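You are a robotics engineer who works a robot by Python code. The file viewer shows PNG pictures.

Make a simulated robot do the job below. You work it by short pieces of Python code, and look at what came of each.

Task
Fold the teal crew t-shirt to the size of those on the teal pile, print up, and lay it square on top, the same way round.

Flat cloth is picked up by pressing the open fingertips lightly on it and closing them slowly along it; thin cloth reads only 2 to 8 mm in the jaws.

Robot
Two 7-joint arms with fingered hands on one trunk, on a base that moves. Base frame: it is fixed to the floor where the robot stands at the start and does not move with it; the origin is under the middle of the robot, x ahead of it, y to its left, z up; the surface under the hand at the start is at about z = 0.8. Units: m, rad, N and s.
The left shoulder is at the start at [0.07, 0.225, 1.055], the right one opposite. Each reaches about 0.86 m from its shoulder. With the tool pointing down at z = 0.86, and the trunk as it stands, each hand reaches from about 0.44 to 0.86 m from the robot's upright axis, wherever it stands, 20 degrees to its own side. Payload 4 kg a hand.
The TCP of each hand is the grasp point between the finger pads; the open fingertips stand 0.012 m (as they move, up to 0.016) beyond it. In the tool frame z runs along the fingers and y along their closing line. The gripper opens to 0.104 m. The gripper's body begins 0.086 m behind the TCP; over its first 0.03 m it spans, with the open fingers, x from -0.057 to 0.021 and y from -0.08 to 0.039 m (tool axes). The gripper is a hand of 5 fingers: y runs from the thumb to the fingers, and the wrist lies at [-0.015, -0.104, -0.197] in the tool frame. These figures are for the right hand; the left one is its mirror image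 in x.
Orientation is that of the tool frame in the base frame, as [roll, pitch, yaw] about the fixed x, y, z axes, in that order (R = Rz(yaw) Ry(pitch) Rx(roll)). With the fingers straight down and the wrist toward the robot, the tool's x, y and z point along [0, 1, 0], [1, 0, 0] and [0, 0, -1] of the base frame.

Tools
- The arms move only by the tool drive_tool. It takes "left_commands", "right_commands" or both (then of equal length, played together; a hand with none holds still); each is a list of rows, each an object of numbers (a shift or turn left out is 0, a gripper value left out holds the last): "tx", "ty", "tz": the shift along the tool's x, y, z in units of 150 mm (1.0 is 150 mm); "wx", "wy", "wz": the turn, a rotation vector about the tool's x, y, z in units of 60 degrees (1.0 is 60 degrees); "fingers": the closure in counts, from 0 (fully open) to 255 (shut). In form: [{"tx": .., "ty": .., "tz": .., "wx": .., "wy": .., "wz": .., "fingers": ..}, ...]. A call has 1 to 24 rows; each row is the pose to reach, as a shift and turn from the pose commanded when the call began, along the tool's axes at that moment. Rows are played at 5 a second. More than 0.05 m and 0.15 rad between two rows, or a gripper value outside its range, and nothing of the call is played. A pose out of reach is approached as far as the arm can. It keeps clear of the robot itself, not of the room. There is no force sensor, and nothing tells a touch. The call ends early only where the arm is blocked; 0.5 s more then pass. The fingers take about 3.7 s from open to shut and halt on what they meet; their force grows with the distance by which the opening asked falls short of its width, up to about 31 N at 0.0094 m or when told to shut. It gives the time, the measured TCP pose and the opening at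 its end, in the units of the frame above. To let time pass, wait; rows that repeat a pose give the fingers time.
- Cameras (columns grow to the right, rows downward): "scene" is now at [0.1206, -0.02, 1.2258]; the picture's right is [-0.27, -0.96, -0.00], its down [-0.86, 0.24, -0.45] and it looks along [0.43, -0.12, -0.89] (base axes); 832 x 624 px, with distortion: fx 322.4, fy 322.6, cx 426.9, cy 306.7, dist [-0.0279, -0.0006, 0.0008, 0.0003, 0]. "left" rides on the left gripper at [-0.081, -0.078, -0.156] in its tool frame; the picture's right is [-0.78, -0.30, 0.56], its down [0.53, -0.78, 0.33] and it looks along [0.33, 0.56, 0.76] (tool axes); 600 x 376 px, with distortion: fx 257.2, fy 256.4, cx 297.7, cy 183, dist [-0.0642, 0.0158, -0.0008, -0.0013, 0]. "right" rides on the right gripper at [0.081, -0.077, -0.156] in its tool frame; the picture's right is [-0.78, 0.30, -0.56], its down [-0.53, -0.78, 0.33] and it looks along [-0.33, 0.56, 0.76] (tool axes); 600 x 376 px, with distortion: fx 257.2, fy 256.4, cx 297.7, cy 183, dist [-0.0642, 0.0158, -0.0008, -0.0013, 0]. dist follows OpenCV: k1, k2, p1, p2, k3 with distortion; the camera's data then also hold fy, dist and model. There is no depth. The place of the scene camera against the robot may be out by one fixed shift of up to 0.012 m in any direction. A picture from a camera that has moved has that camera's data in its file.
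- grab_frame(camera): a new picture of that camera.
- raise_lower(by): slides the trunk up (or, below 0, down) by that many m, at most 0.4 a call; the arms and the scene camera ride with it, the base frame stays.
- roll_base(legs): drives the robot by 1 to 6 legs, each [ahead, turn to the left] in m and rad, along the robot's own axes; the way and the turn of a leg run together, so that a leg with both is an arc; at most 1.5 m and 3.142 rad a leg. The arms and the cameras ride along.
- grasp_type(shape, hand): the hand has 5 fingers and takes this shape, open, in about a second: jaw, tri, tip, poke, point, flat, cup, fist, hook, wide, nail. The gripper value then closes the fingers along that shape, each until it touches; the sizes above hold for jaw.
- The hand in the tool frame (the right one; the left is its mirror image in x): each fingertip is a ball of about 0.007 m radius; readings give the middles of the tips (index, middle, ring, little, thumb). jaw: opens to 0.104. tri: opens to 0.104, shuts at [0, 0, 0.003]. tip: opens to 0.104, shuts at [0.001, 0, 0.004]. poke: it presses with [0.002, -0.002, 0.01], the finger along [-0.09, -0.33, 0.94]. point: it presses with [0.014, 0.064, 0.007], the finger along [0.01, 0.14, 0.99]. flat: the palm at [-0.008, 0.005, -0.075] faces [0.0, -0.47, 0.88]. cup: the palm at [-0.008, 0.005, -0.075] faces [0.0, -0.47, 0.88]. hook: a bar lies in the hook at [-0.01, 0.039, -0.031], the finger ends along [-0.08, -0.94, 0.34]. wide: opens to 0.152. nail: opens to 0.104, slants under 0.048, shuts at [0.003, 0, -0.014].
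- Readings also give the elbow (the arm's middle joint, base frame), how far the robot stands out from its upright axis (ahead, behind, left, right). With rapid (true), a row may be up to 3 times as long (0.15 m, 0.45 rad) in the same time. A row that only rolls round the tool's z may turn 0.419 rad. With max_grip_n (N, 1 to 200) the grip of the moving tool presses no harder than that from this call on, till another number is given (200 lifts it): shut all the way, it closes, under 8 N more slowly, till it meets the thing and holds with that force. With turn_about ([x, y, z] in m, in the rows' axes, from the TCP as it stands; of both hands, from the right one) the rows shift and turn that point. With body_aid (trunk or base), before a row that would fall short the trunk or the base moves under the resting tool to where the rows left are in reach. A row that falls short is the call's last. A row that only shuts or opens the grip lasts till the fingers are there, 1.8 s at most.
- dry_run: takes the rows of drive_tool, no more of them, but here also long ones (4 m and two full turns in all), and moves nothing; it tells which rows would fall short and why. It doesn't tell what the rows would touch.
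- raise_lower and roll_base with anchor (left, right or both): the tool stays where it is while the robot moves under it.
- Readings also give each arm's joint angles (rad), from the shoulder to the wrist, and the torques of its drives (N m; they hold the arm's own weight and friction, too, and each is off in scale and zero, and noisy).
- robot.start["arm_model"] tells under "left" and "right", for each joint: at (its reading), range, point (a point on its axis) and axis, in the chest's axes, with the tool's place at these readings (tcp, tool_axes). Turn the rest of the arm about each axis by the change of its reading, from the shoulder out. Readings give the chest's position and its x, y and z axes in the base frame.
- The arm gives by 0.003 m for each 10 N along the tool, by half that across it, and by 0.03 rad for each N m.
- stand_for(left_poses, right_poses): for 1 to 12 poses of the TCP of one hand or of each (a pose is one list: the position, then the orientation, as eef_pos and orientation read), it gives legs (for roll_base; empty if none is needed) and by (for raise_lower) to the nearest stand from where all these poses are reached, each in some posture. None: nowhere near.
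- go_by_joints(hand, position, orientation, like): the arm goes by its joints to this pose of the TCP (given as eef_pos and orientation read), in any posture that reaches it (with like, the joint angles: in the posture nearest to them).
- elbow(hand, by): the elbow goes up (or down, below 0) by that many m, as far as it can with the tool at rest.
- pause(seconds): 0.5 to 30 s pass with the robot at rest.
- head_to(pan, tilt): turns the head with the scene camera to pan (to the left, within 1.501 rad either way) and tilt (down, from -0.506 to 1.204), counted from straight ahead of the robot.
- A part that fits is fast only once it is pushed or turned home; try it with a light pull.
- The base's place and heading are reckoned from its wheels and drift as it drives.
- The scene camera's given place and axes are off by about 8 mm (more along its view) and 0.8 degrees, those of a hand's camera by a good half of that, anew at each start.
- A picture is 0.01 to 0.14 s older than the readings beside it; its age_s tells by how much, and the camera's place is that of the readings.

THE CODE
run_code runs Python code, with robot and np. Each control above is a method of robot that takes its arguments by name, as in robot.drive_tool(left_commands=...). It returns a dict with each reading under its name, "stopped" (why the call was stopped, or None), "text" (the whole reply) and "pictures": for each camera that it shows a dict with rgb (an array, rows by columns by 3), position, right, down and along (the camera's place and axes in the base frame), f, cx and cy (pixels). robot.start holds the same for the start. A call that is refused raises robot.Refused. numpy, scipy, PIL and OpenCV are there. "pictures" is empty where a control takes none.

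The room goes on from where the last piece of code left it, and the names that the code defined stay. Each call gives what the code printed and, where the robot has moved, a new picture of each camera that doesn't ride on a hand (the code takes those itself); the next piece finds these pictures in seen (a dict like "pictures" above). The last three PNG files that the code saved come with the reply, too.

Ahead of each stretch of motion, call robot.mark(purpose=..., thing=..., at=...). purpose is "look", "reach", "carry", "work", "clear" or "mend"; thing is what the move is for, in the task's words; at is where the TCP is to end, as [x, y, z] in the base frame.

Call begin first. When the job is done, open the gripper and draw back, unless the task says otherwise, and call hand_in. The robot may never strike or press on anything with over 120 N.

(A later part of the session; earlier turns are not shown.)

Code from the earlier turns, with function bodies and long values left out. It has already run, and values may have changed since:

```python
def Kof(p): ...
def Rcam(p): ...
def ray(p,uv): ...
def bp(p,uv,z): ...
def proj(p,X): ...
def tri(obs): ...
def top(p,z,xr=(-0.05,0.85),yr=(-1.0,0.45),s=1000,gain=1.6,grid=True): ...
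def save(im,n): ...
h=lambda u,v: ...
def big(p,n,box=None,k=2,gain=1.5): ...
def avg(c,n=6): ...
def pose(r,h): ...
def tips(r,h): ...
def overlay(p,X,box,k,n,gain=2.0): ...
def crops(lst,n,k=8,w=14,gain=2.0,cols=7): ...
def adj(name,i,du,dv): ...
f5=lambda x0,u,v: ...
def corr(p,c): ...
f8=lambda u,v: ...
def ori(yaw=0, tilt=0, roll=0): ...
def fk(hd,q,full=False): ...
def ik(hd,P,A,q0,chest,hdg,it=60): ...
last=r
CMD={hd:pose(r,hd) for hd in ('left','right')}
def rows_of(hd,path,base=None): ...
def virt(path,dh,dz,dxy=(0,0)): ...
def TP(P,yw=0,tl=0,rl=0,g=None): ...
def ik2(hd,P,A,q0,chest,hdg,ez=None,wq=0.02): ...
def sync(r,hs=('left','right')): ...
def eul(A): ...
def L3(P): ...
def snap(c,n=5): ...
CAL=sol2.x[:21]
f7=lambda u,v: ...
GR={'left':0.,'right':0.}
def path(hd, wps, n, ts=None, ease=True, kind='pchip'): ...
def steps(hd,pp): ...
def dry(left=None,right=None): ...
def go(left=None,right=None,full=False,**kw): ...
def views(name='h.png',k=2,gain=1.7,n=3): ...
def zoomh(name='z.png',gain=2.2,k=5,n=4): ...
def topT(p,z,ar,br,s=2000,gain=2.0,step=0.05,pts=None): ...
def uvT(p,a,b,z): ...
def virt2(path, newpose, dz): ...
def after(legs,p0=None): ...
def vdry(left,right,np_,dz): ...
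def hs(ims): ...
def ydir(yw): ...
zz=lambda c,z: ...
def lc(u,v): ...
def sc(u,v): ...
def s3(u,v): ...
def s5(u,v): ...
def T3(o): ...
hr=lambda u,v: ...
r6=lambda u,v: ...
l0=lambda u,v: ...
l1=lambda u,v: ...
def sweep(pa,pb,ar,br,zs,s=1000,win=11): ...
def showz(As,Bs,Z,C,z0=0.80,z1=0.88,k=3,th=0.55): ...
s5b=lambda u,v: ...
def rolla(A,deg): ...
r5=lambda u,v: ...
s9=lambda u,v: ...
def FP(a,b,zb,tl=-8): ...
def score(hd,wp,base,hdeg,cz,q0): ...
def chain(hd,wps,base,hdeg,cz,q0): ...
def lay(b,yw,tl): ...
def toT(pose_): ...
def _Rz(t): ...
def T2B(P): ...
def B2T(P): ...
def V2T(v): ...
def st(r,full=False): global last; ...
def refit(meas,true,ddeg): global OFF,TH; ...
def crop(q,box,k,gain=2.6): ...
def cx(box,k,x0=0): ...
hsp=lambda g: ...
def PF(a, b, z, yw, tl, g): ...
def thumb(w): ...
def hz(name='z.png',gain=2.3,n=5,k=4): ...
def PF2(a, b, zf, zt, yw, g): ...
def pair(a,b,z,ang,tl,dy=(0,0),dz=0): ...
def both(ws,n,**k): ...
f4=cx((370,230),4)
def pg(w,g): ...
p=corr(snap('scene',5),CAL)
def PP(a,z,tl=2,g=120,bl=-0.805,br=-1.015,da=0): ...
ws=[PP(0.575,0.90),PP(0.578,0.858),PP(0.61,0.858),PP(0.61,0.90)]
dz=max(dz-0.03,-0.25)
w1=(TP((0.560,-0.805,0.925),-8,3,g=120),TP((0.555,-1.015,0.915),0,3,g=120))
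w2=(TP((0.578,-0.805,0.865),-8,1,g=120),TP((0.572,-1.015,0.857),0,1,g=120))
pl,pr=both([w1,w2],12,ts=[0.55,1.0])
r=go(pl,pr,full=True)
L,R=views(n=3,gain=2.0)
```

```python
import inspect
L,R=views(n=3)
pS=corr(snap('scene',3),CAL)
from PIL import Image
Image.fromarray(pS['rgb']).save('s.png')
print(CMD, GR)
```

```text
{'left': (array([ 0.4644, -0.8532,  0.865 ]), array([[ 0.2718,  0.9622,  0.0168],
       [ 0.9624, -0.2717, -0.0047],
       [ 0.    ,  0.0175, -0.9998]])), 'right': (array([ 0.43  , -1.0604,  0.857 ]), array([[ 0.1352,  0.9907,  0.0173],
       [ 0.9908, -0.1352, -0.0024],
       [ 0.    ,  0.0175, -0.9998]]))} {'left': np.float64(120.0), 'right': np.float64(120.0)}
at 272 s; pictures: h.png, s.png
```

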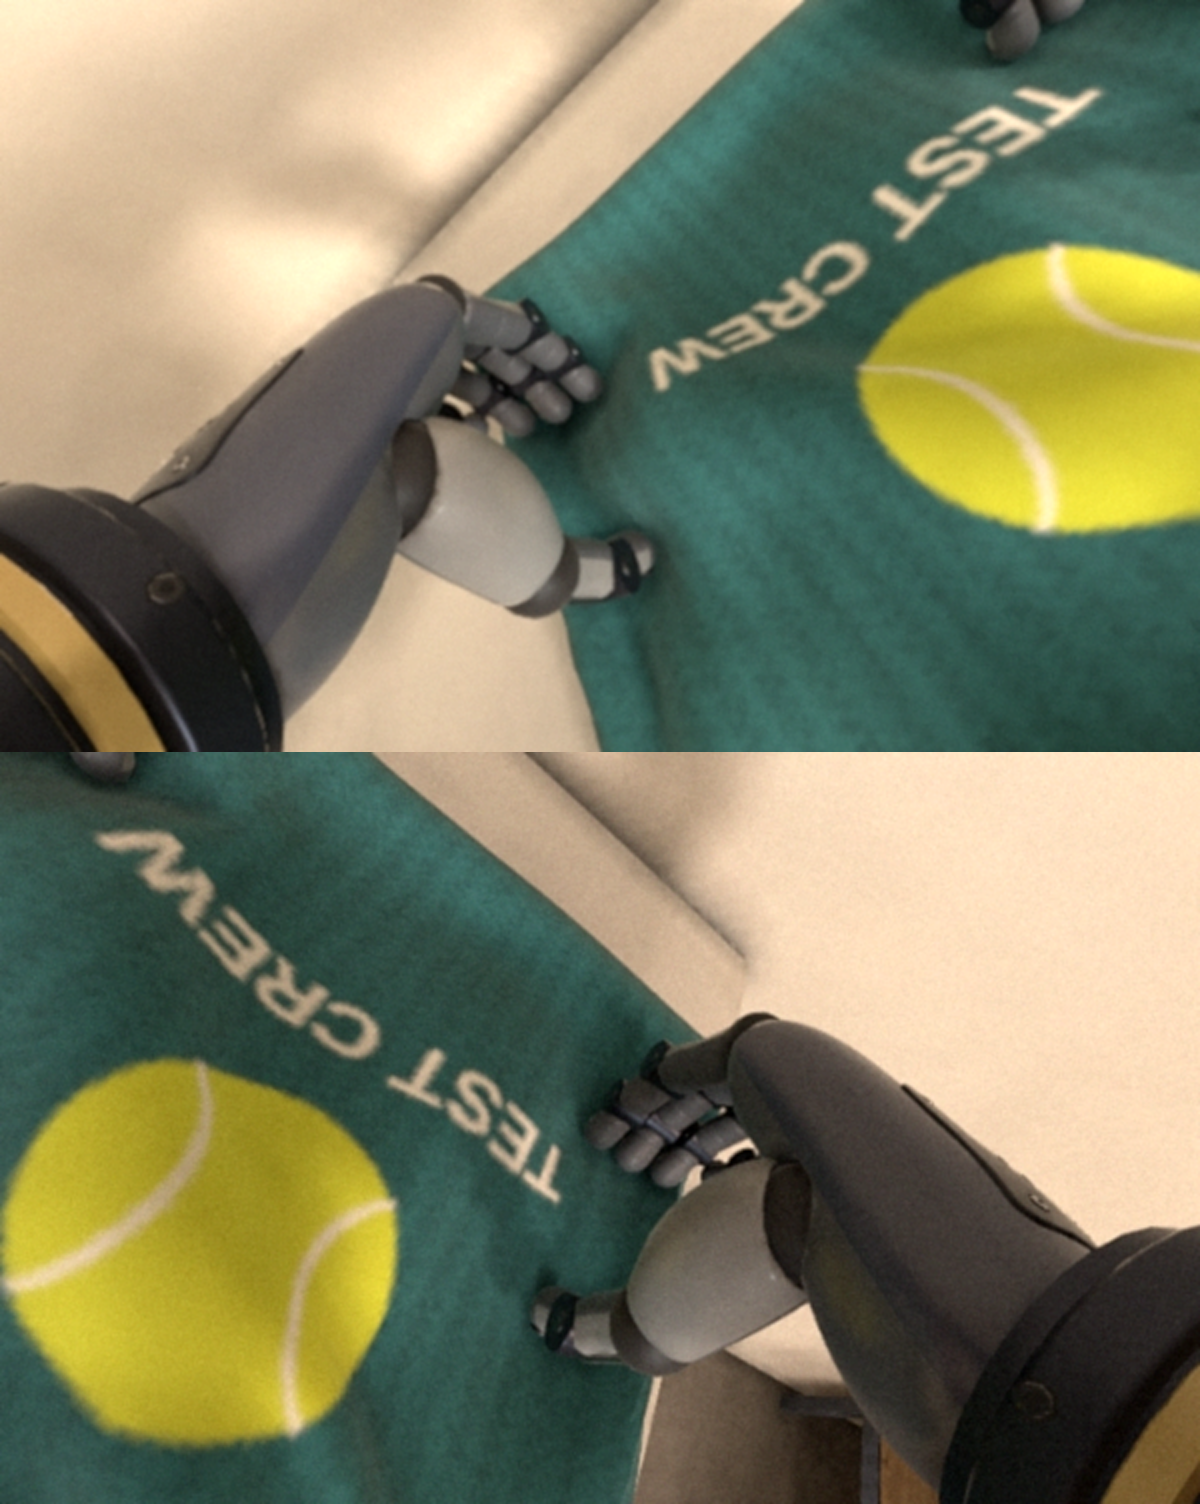

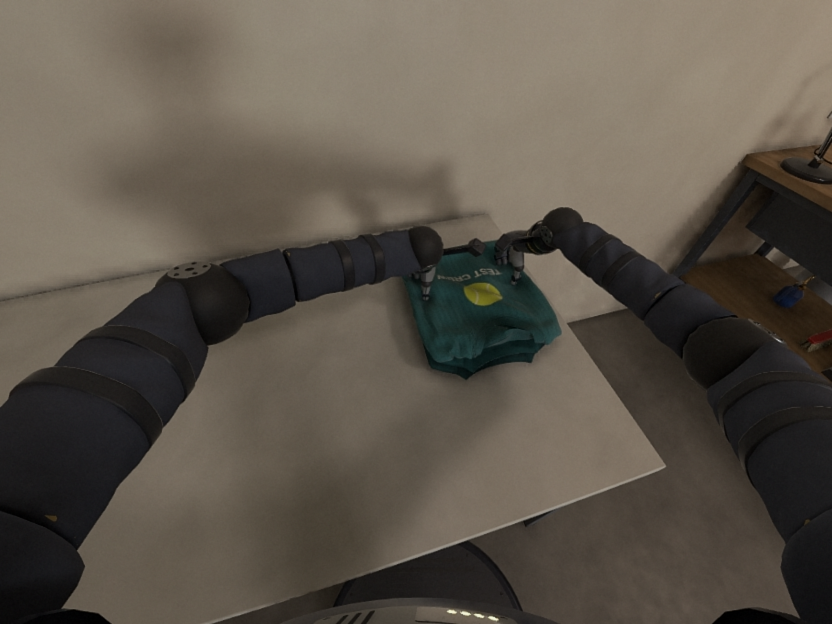

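```python
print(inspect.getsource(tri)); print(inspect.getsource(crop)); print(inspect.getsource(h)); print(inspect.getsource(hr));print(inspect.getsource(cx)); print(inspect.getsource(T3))
L0,R0,S0=L,R,pS
save(crop(pS,(380,210,600,400),5,2.2),'c.png')
print(T3([(L,h(1098,93)),(R,hr(560,1200))]) )
```

```text
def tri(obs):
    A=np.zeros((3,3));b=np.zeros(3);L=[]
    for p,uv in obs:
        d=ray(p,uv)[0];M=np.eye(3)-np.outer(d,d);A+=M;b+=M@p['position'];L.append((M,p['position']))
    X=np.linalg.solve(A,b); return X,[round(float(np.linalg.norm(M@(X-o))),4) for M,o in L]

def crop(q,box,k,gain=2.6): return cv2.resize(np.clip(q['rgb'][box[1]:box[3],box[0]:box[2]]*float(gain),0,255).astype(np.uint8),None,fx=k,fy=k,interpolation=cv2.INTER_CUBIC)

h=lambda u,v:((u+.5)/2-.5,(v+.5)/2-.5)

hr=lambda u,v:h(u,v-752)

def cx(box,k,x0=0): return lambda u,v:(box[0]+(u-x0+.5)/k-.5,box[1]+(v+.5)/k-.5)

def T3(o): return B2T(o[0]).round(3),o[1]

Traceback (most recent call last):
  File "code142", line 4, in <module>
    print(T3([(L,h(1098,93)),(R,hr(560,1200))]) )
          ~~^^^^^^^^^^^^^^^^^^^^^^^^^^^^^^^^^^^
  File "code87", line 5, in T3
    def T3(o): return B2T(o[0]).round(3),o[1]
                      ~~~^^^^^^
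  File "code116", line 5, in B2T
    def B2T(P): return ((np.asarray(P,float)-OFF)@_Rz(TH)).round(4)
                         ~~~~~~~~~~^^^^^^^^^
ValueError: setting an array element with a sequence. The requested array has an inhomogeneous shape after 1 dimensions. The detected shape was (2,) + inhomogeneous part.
at 272 s; pictures: c.png
```

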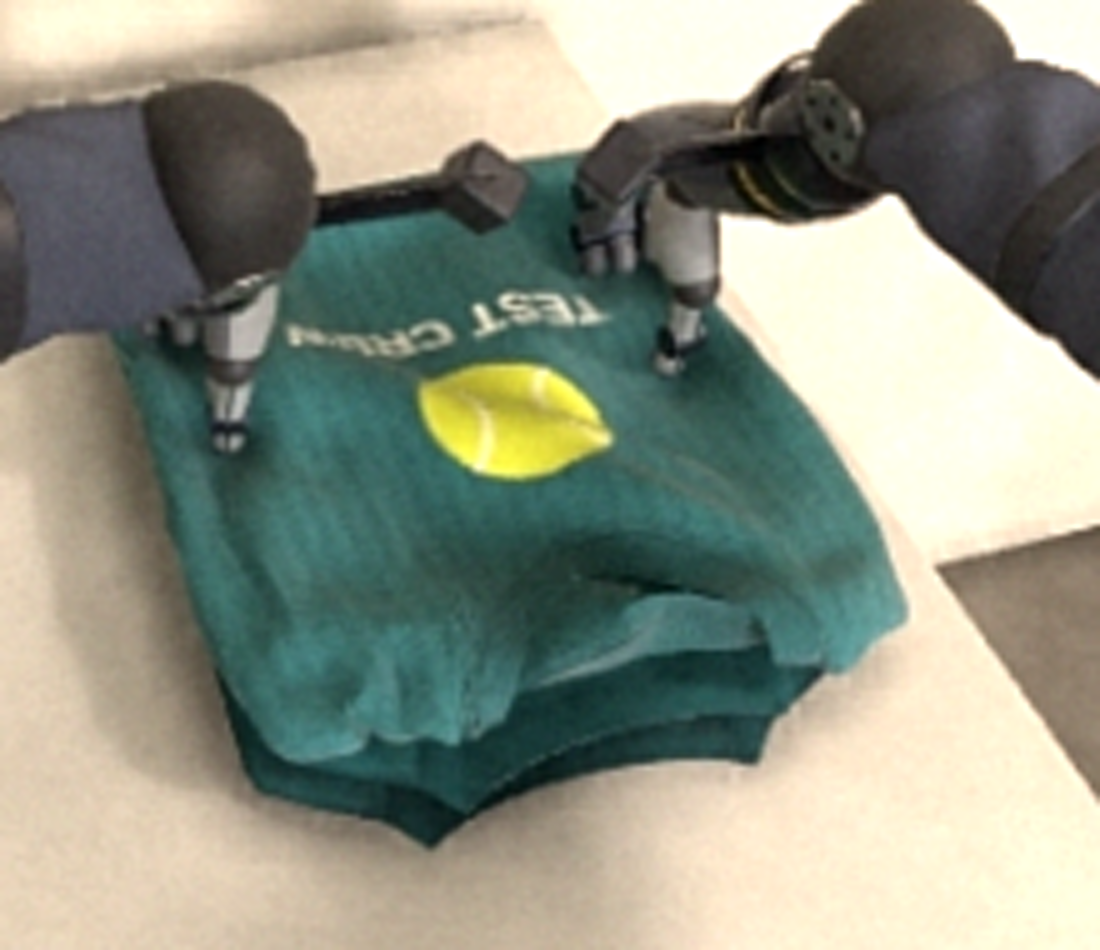

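```python
print('T end',T3(tri([(L,h(1098,93)),(R,hr(560,1200))])),'W end',T3(tri([(L,h(655,390)),(R,hr(98,838))])))
robot.mark(purpose='mend',thing='teal crew t-shirt',at=[float(x) for x in T2B((0.604,-1.015,0.859))])
pl,pr=both([(TP((0.587,-0.805,0.863),-8,1),TP((0.588,-1.015,0.859),0,1))],5)
r=go(pl,pr)
L,R=views(n=3)
pS=corr(snap('scene',3),CAL)
save(crop(pS,(380,210,600,400),5,2.2),'c.png')
```

```text
T end (array([ 0.575, -1.007,  0.847]), [0.0014, 0.0014]) W end (array([ 0.581, -0.84 ,  0.873]), [0.0007, 0.0007])
Traceback (most recent call last):
  File "code143", line 3, in <module>
    pl,pr=both([(TP((0.587,-0.805,0.863),-8,1),TP((0.588,-1.015,0.859),0,1))],5)
                 ~~^^^^^^^^^^^^^^^^^^^^^^^^^^^
  File "code9", line 15, in TP
    def TP(P,yw=0,tl=0,rl=0,g=None): return (T2B(P),ori(yw,tl,rl),g)
                                                    ~~~^^^^^^^^^^
  File "code8", line 11, in ori
    return Rot.from_euler('z',TH+np.radians(yaw)).as_matrix()@Rot.from_euler('y',-np.radians(tilt)).as_matrix()@Rot.from_euler('x',np.radians(roll)).as_matrix()@R0
           ~~~~~~~~~~~~~~~~~~~~~~~~~~~~~~~~~~~~~~~~~~~~~~~~~~~~~~~~~~~~~~~~~~~~~~~~~~~~~~~~~~~~~~~~~~~~~~~~~~~~~~~~~~~~~~~~~~~~~~~~~~~~~~~~~~~~~~~~~~~~~~~~~~~~~^~~
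ValueError: matmul: Input operand 1 does not have enough dimensions (has 0, gufunc core with signature (n?,k),(k,m?)->(n?,m?) requires 1)
at 272 s; pictures: none, as the robot has not moved
```

```python
Lref,Rref,Sref=L0,R0,S0
R0=np.array([[0.,1,0],[1,0,0],[0,0,-1]])
import types
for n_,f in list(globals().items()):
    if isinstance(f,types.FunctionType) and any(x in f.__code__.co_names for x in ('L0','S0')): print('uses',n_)
e1=np.abs(TP((0.578,-0.805,0.865),-8,1)[1]-CMD['left'][1]).max(); e2=np.abs(TP((0.572,-1.015,0.857),0,1)[1]-CMD['right'][1]).max()
print(e1,e2,B2T(CMD['left'][0]),B2T(CMD['right'][0]))
assert e1<1e-3 and e2<1e-3
pl,pr=both([(TP((0.587,-0.805,0.863),-8,1),TP((0.588,-1.015,0.859),0,1))],5)
r=go(pl,pr)
L,R=views(n=3)
pS=corr(snap('scene',3),CAL)
save(crop(pS,(380,210,600,400),5,2.2),'c.png')
```

```text
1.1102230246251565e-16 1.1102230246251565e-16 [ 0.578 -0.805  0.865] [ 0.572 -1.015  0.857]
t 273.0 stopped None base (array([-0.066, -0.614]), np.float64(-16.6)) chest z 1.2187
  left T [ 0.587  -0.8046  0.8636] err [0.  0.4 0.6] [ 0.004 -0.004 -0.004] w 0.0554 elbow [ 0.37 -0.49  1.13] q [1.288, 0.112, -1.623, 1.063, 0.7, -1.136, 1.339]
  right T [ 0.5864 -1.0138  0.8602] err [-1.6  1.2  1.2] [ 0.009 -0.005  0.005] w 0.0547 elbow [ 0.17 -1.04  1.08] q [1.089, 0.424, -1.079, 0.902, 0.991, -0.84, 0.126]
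at 274 s; pictures: scene, h.png, c.png
```

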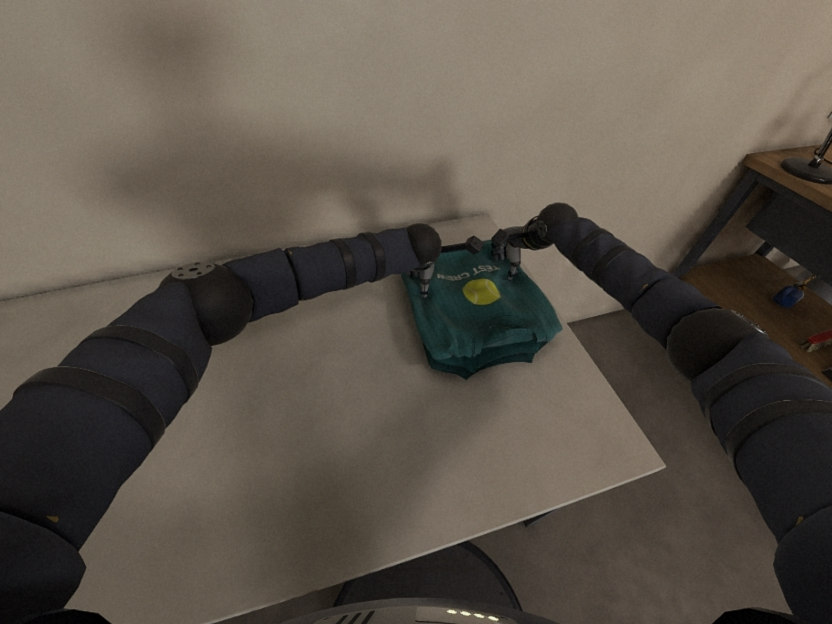

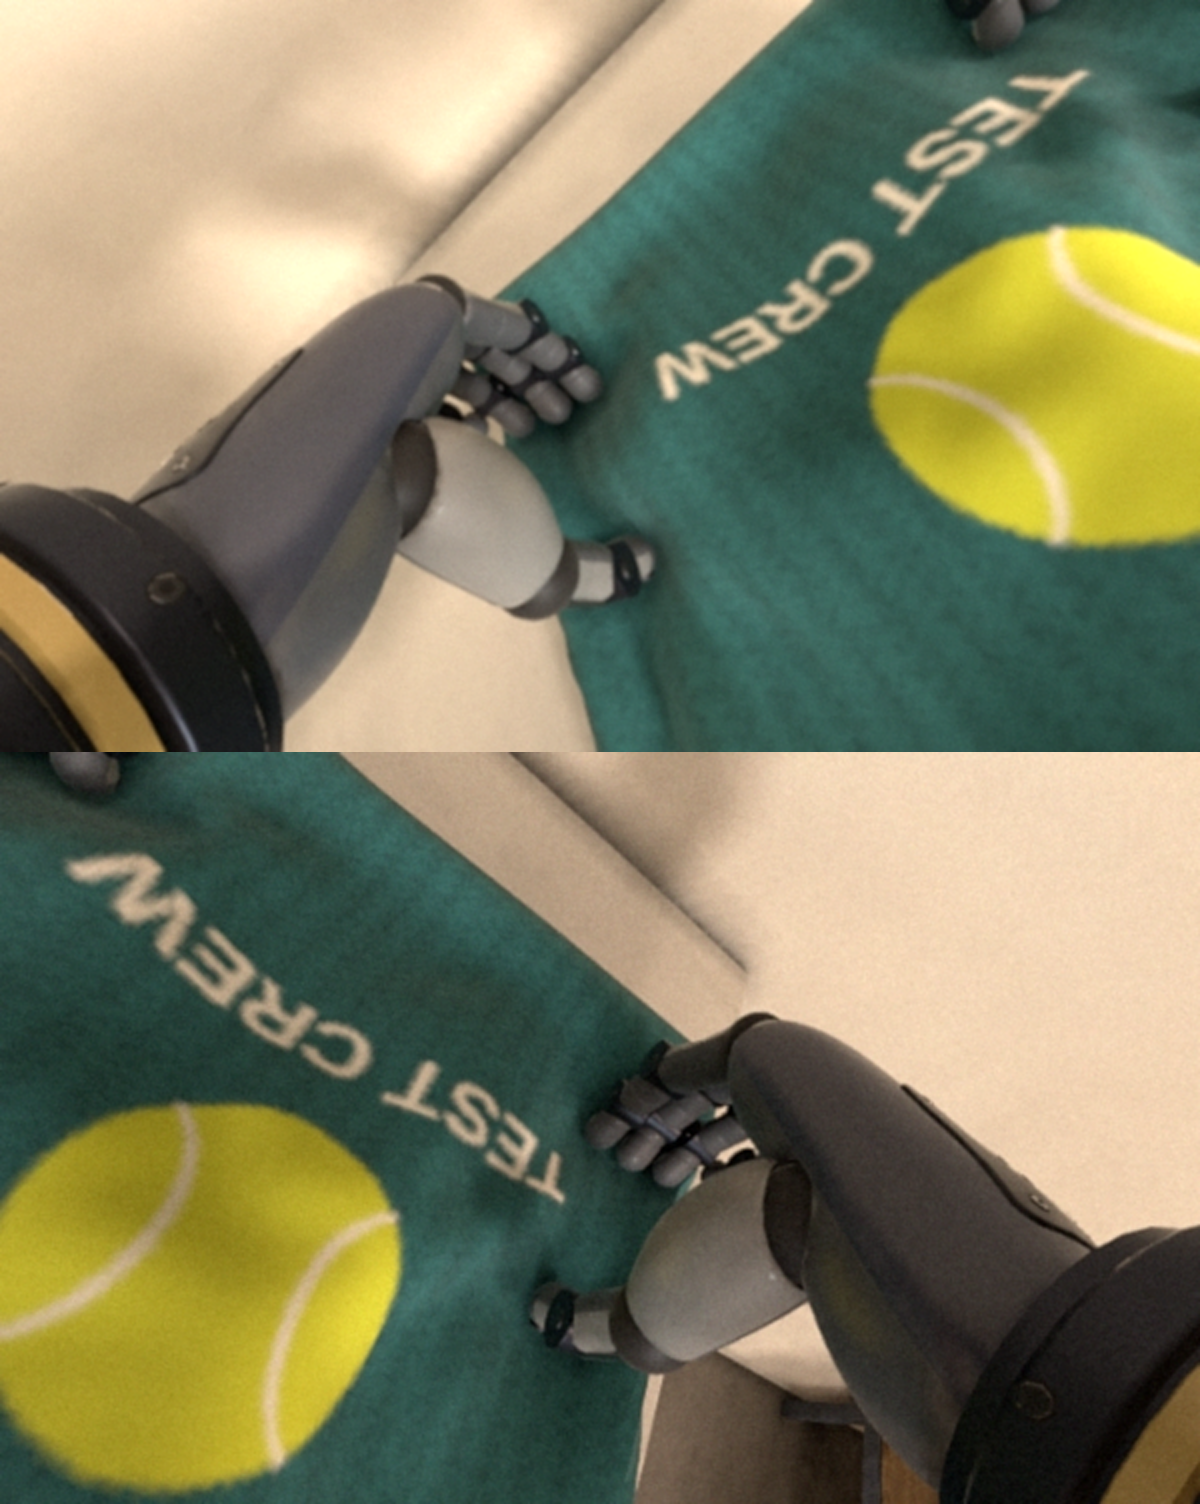

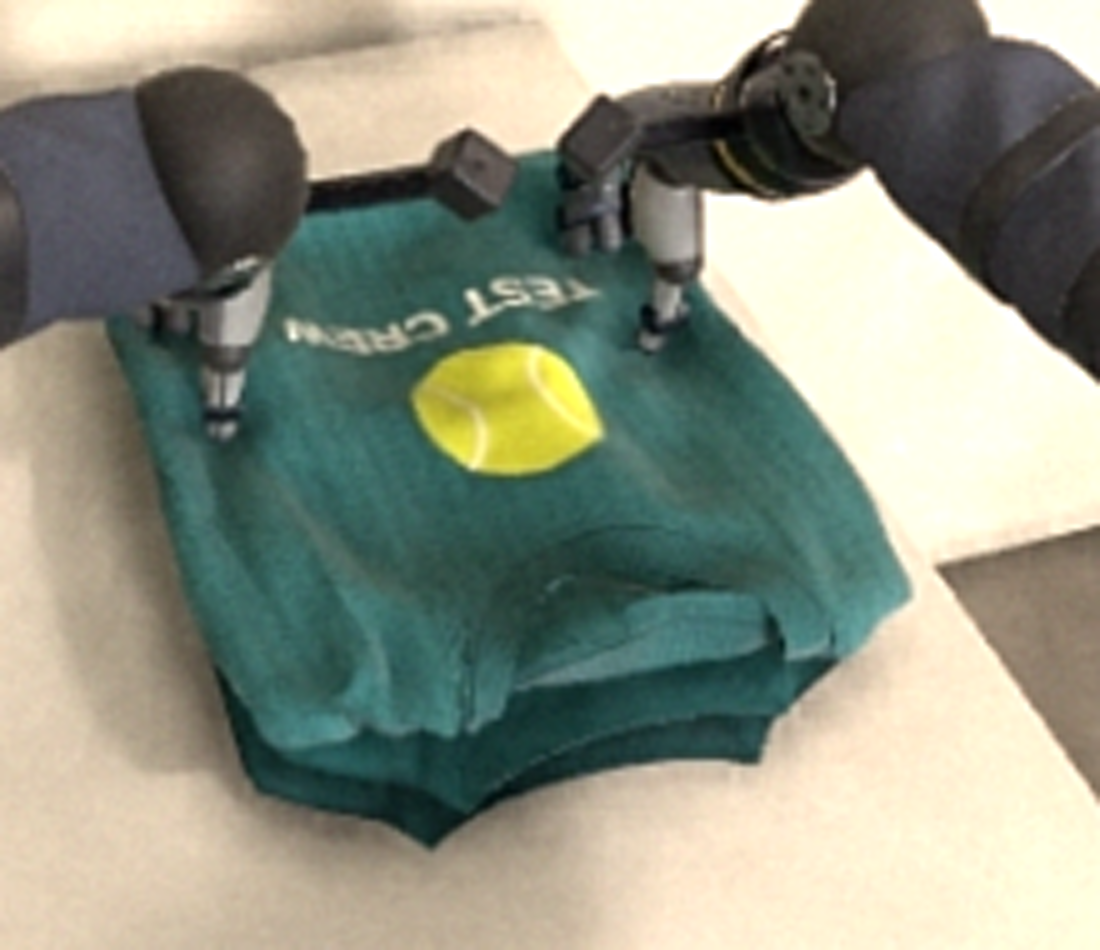

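```python
print('T end',T3(tri([(L,h(1087,72)),(R,hr(564,1200))])),'W end',T3(tri([(L,h(665,400)),(R,hr(68,873))])))
pl,pr=both([(TP((0.599,-0.805,0.863),-8,1),TP((0.608,-1.014,0.859),0,1))],5)
r=go(pl,pr)
L,R=views(n=3)
pS=corr(snap('scene',3),CAL)
save(crop(pS,(380,210,600,400),5,2.2),'c.png')
```

```text
T end (array([ 0.588, -1.006,  0.853]), [0.0014, 0.0014]) W end (array([ 0.586, -0.841,  0.869]), [0.0004, 0.0004])
t 275.7 stopped None base (array([-0.066, -0.614]), np.float64(-16.6)) chest z 1.2179
  left T [ 0.5991 -0.805   0.8635] err [0.1 0.  0.5] [ 0.004 -0.004 -0.004] w 0.0542 elbow [ 0.37 -0.5   1.13] q [1.306, 0.093, -1.642, 0.998, 0.735, -1.098, 1.311]
  right T [ 0.607  -1.0135  0.8603] err [-1.   0.5  1.3] [ 0.007 -0.005  0.005] w 0.0551 elbow [ 0.19 -1.02  1.09] q [1.133, 0.335, -1.066, 0.731, 1.031, -0.815, 0.03]
at 276 s; pictures: scene, h.png, c.png
```

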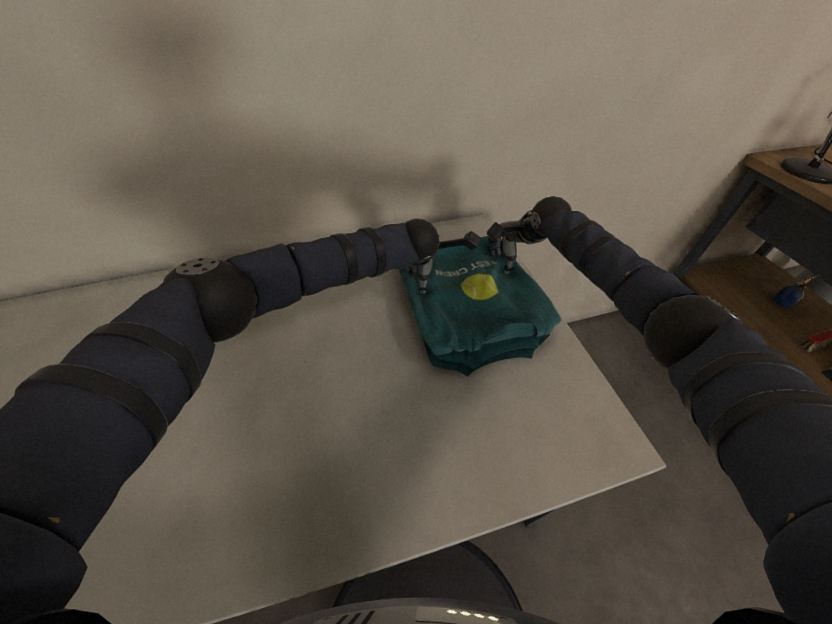

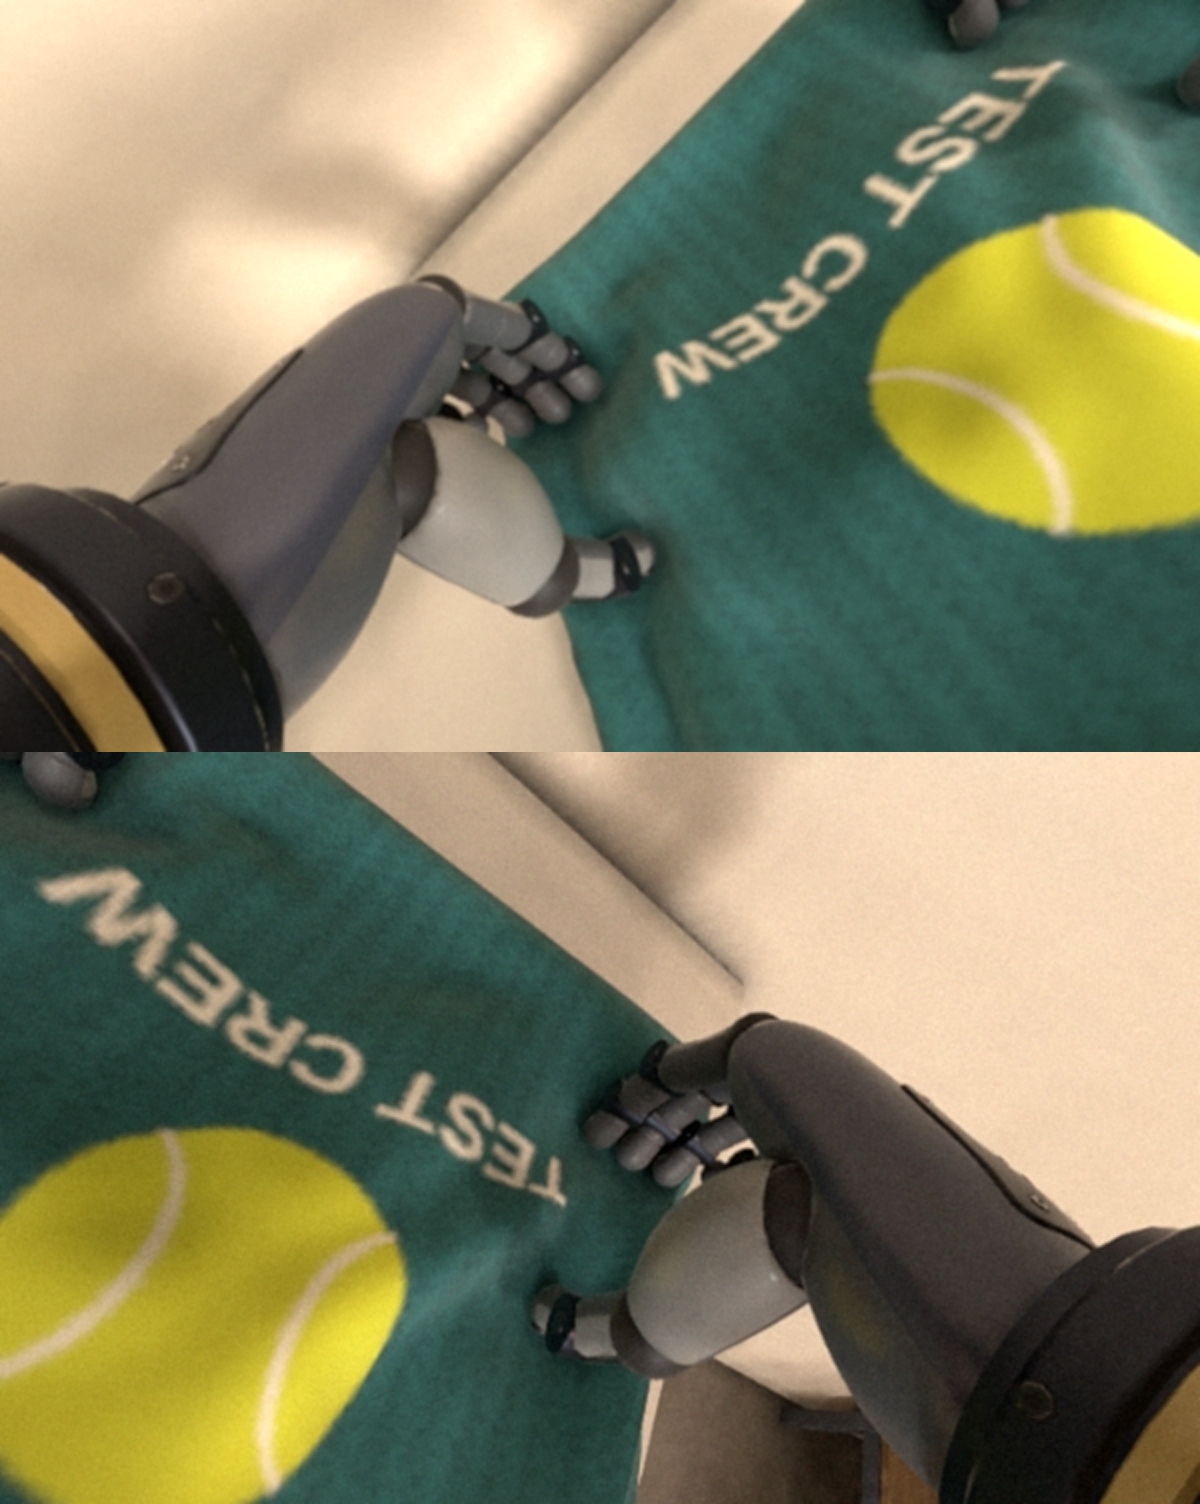

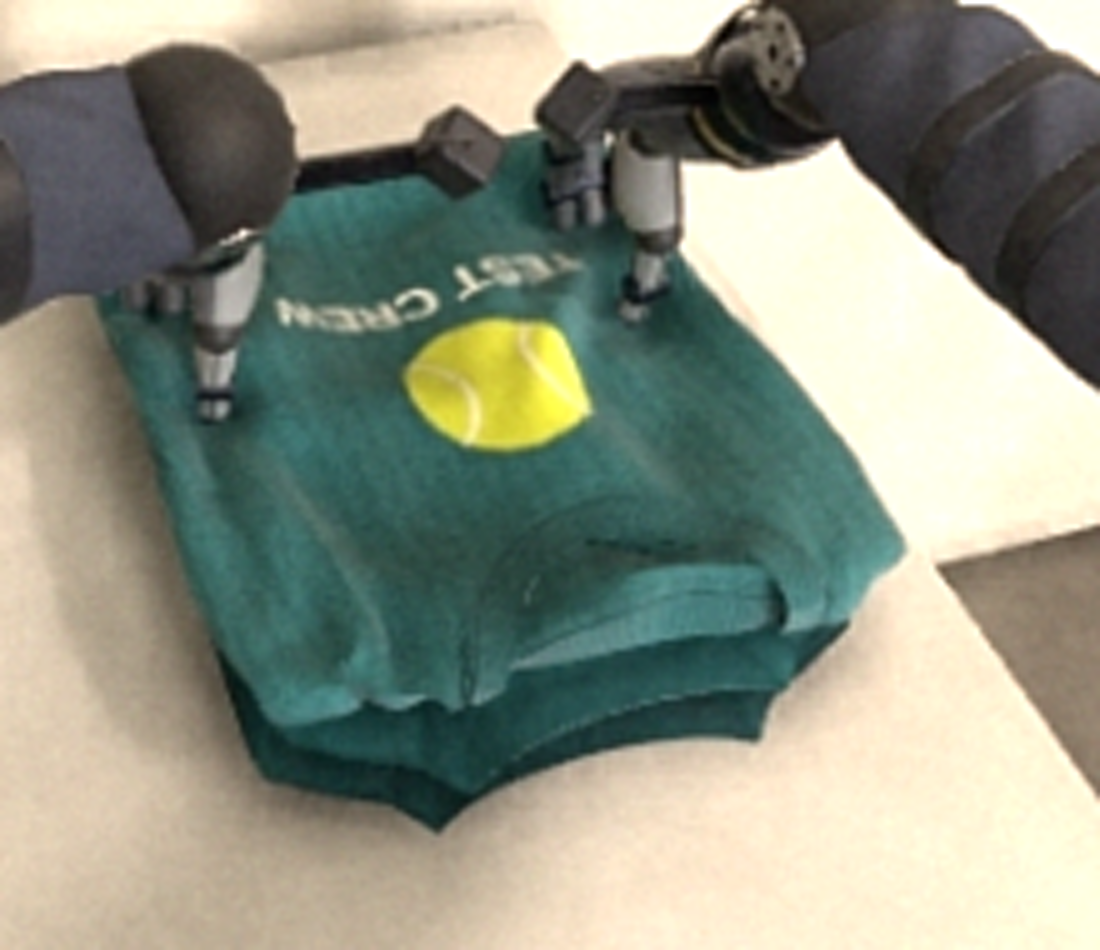

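```python
c_=cx((380,210),5)
for nm,u0,u1 in (('Ltip',(432,848),(440,832)),('Rtip',(757,765),(760,742))):
    print(nm,B2T(bp(Sref,c_(*u0),0.805)),B2T(bp(pS,c_(*u1),0.805)))
print('T end',T3(tri([(L,h(1064,63)),(R,hr(565,1203))])),'W end',T3(tri([(L,h(665,397)),(R,hr(40,892))])))
ws=[(TP((0.599,-0.805,0.90),-8,1,g=120),TP((0.608,-1.014,0.895),0,1,g=120)),
    (TP((0.585,-0.803,0.945),-8,1,g=100),TP((0.593,-1.016,0.942),0,1,g=100)),
    (TP((0.48,-0.78,0.985),-8,1,g=45),TP((0.48,-1.035,0.985),0,1,g=45)),
    (TP((0.37,-0.76,0.99),-8,1,g=0),TP((0.37,-1.05,0.99),0,1,g=0))]
pl,pr=both(ws,14,ts=[0.22,0.42,0.72,1.0])
dry(pl,pr)
print([B2T(p[0]).round(3) for p in pr])
```

```text
Ltip [[ 0.3507 -0.8293  0.805 ]] [[ 0.3562 -0.8349  0.805 ]]
Rtip [[ 0.3467 -0.9747  0.805 ]] [[ 0.3562 -0.981   0.805 ]]
T end (array([ 0.608, -1.007,  0.853]), [0.0012, 0.0012]) W end (array([ 0.598, -0.842,  0.87 ]), [0.0, 0.0])
every row is in reach
left max step [0.039 0.   ]
right max step [0.041 0.   ]
[array([ 0.608, -1.014,  0.865]), array([ 0.608, -1.014,  0.873]), array([ 0.608, -1.014,  0.885]), array([ 0.608, -1.014,  0.9  ]), array([ 0.603, -1.015,  0.92 ]), array([ 0.594, -1.016,  0.94 ]), array([ 0.574, -1.019,  0.957]), array([ 0.538, -1.026,  0.972]), array([ 0.498, -1.032,  0.982]), array([ 0.465, -1.037,  0.986]), array([ 0.436, -1.041,  0.988]), array([ 0.409, -1.045,  0.989]), array([ 0.387, -1.048,  0.99 ]), array([ 0.37, -1.05,  0.99])]
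at 276 s; pictures: scene
```

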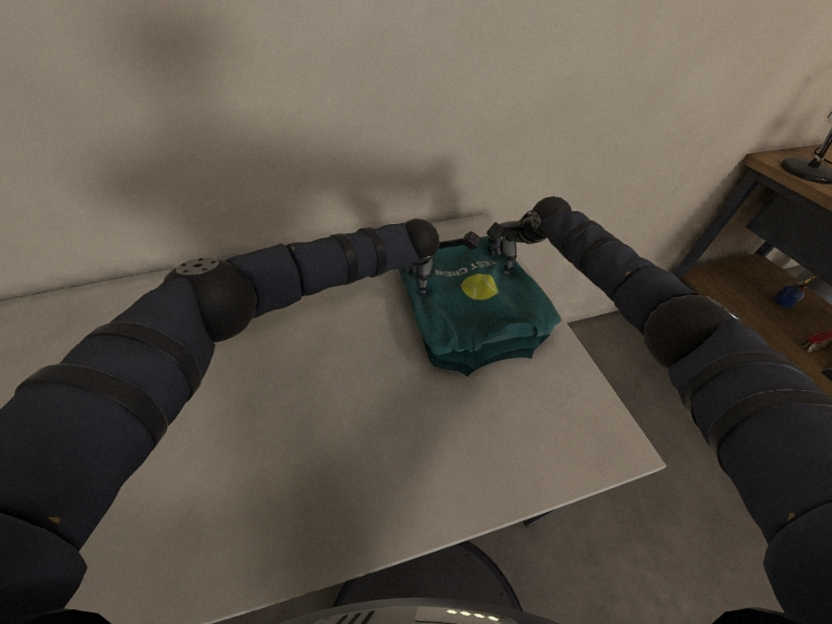

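```python
robot.mark(purpose='clear',thing='teal crew t-shirt',at=[float(x) for x in T2B((0.37,-1.05,0.99))])
r=go(pl,pr)
L,R=views(n=4)
pS=corr(snap('scene',4),CAL)
save(crop(pS,(380,210,600,400),5,2.2),'c.png')
```

```text
t 279.5 stopped None base (array([-0.066, -0.614]), np.float64(-16.6)) chest z 1.2188
  left T [ 0.3704 -0.7603  0.9886] err [ 0.4 -0.3 -1.4] [-0.001 -0.007 -0.001] w 0.0979 elbow [ 0.39 -0.45  1.18] q [1.452, 0.264, -1.578, 2.033, 0.808, -1.794, 1.834]
  right T [ 0.3689 -1.05    0.9892] err [-1.1  0.  -0.8] [ 0.007 -0.     0.003] w 0.0984 elbow [-0.03 -1.17  1.15] q [0.998, 1.185, -0.99, 1.96, 1.115, -1.08, 0.471]
at 281 s; pictures: scene, h.png, c.png
```

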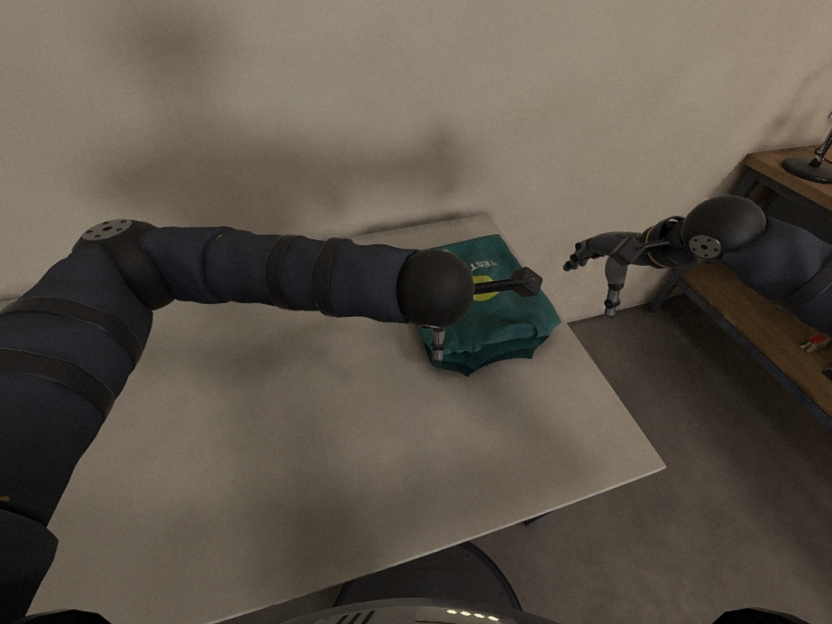

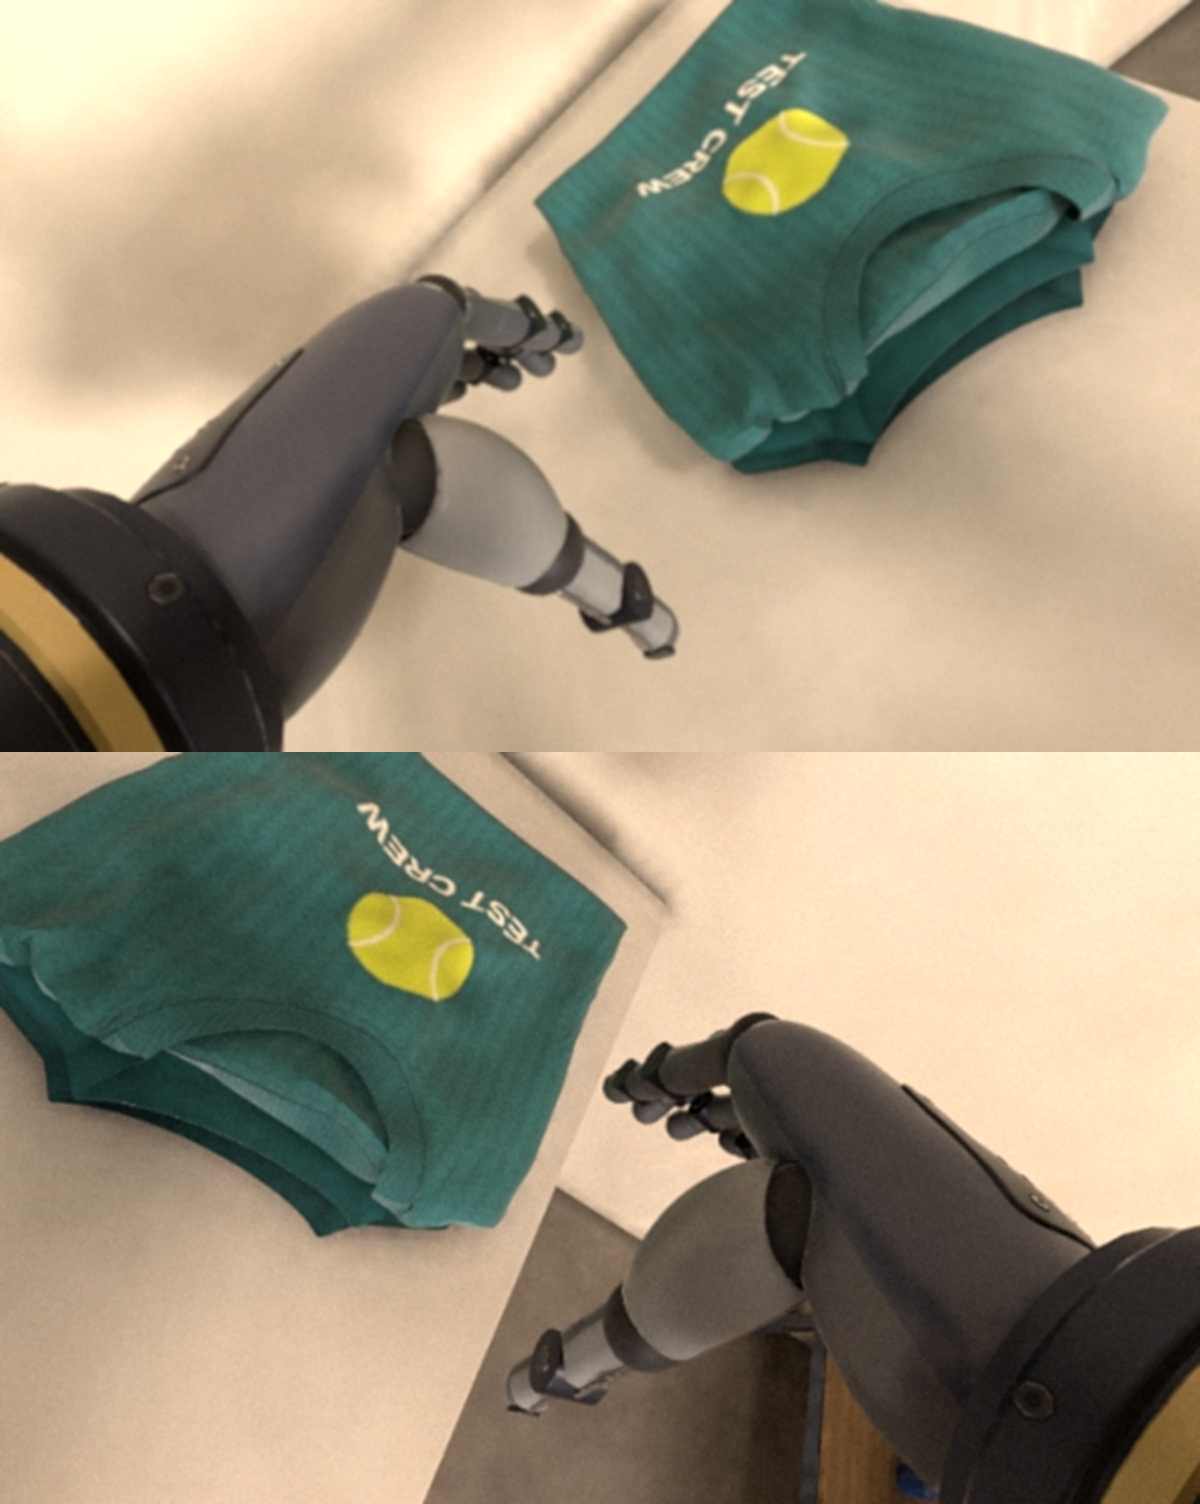

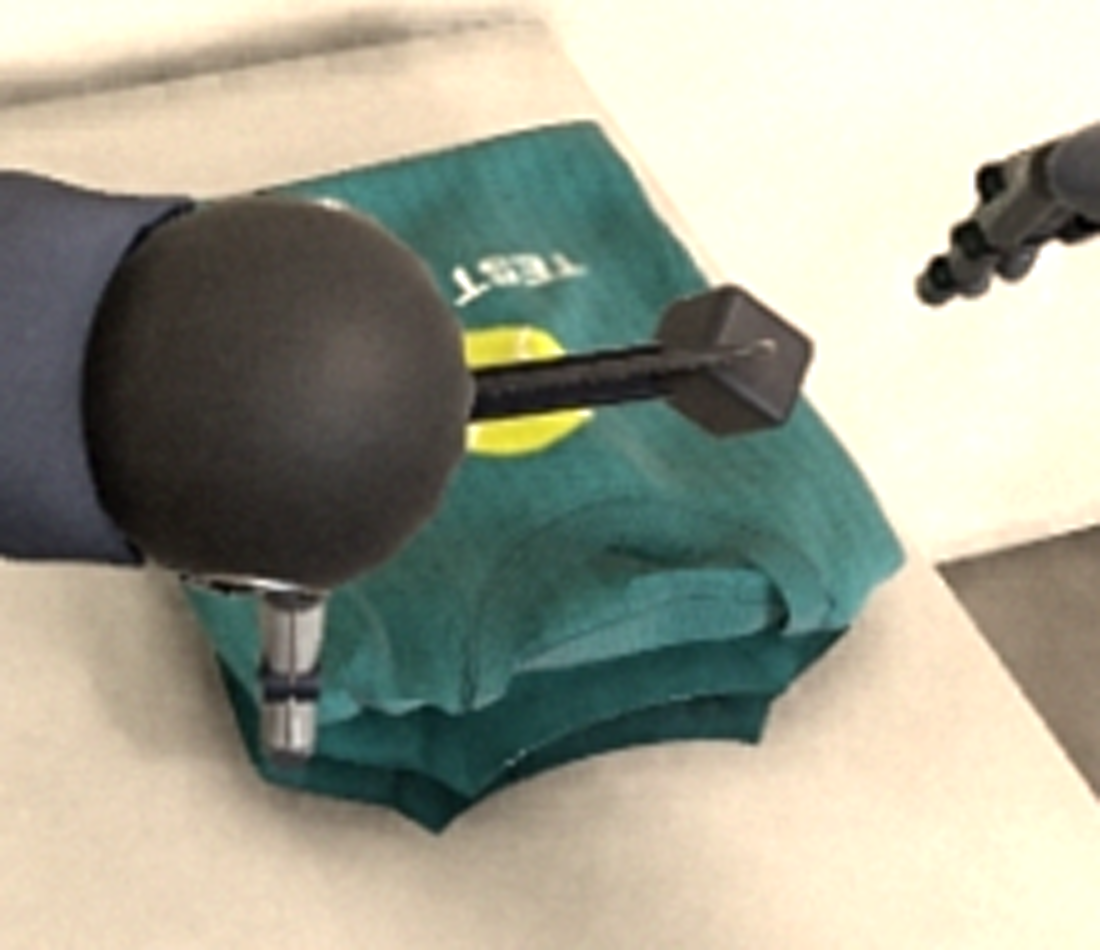

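```python
save(crop(L,(255,0,600,250),4,1.9),'cl.png')
save(crop(R,(0,0,345,250),4,1.9),'cr.png')
c_=cx((380,210),5)
def TT(nm,*o): print(nm,*T3(tri(list(o))))
TT('T end',(L,h(805,56)),(R,hr(540,957)),(pS,c_(585,264)))
TT('W end',(L,h(642,196)),(R,hr(358,810)))
TT('far right corner',(R,hr(627,926)),(pS,c_(597,122)))
TT('right shoulder',(L,h(1168,107)),(R,hr(498,1226)),(pS,c_(903,555)))
TT('pile Ltip low',(L,h(866,465)),(R,hr(50,1100)),(pS,c_(440,833)))
TT('pile Rtip low',(L,h(1082,305)),(R,hr(320,1236)),(pS,c_(760,743)))
save(np.hstack([topT(L,0.865,(0.32,0.76),(-1.10,-0.73),1800,1.9),topT(R,0.865,(0.32,0.76),(-1.10,-0.73),1800,1.9)]),'t.png')
```

```text
T end [ 0.603 -1.003  0.86 ] [0.0024, 0.0013, 0.0015]
W end [ 0.603 -0.845  0.868] [0.0006, 0.0006]
far right corner [ 0.698 -1.053  0.87 ] [0.0006, 0.0006]
right shoulder [ 0.403 -1.066  0.844] [0.0018, 0.0006, 0.0013]
pile Ltip low [ 0.359 -0.835  0.804] [0.0008, 0.001, 0.0016]
pile Rtip low [ 0.36  -0.982  0.8  ] [0.0012, 0.0009, 0.002]
at 281 s; pictures: cl.png, cr.png, t.png
```

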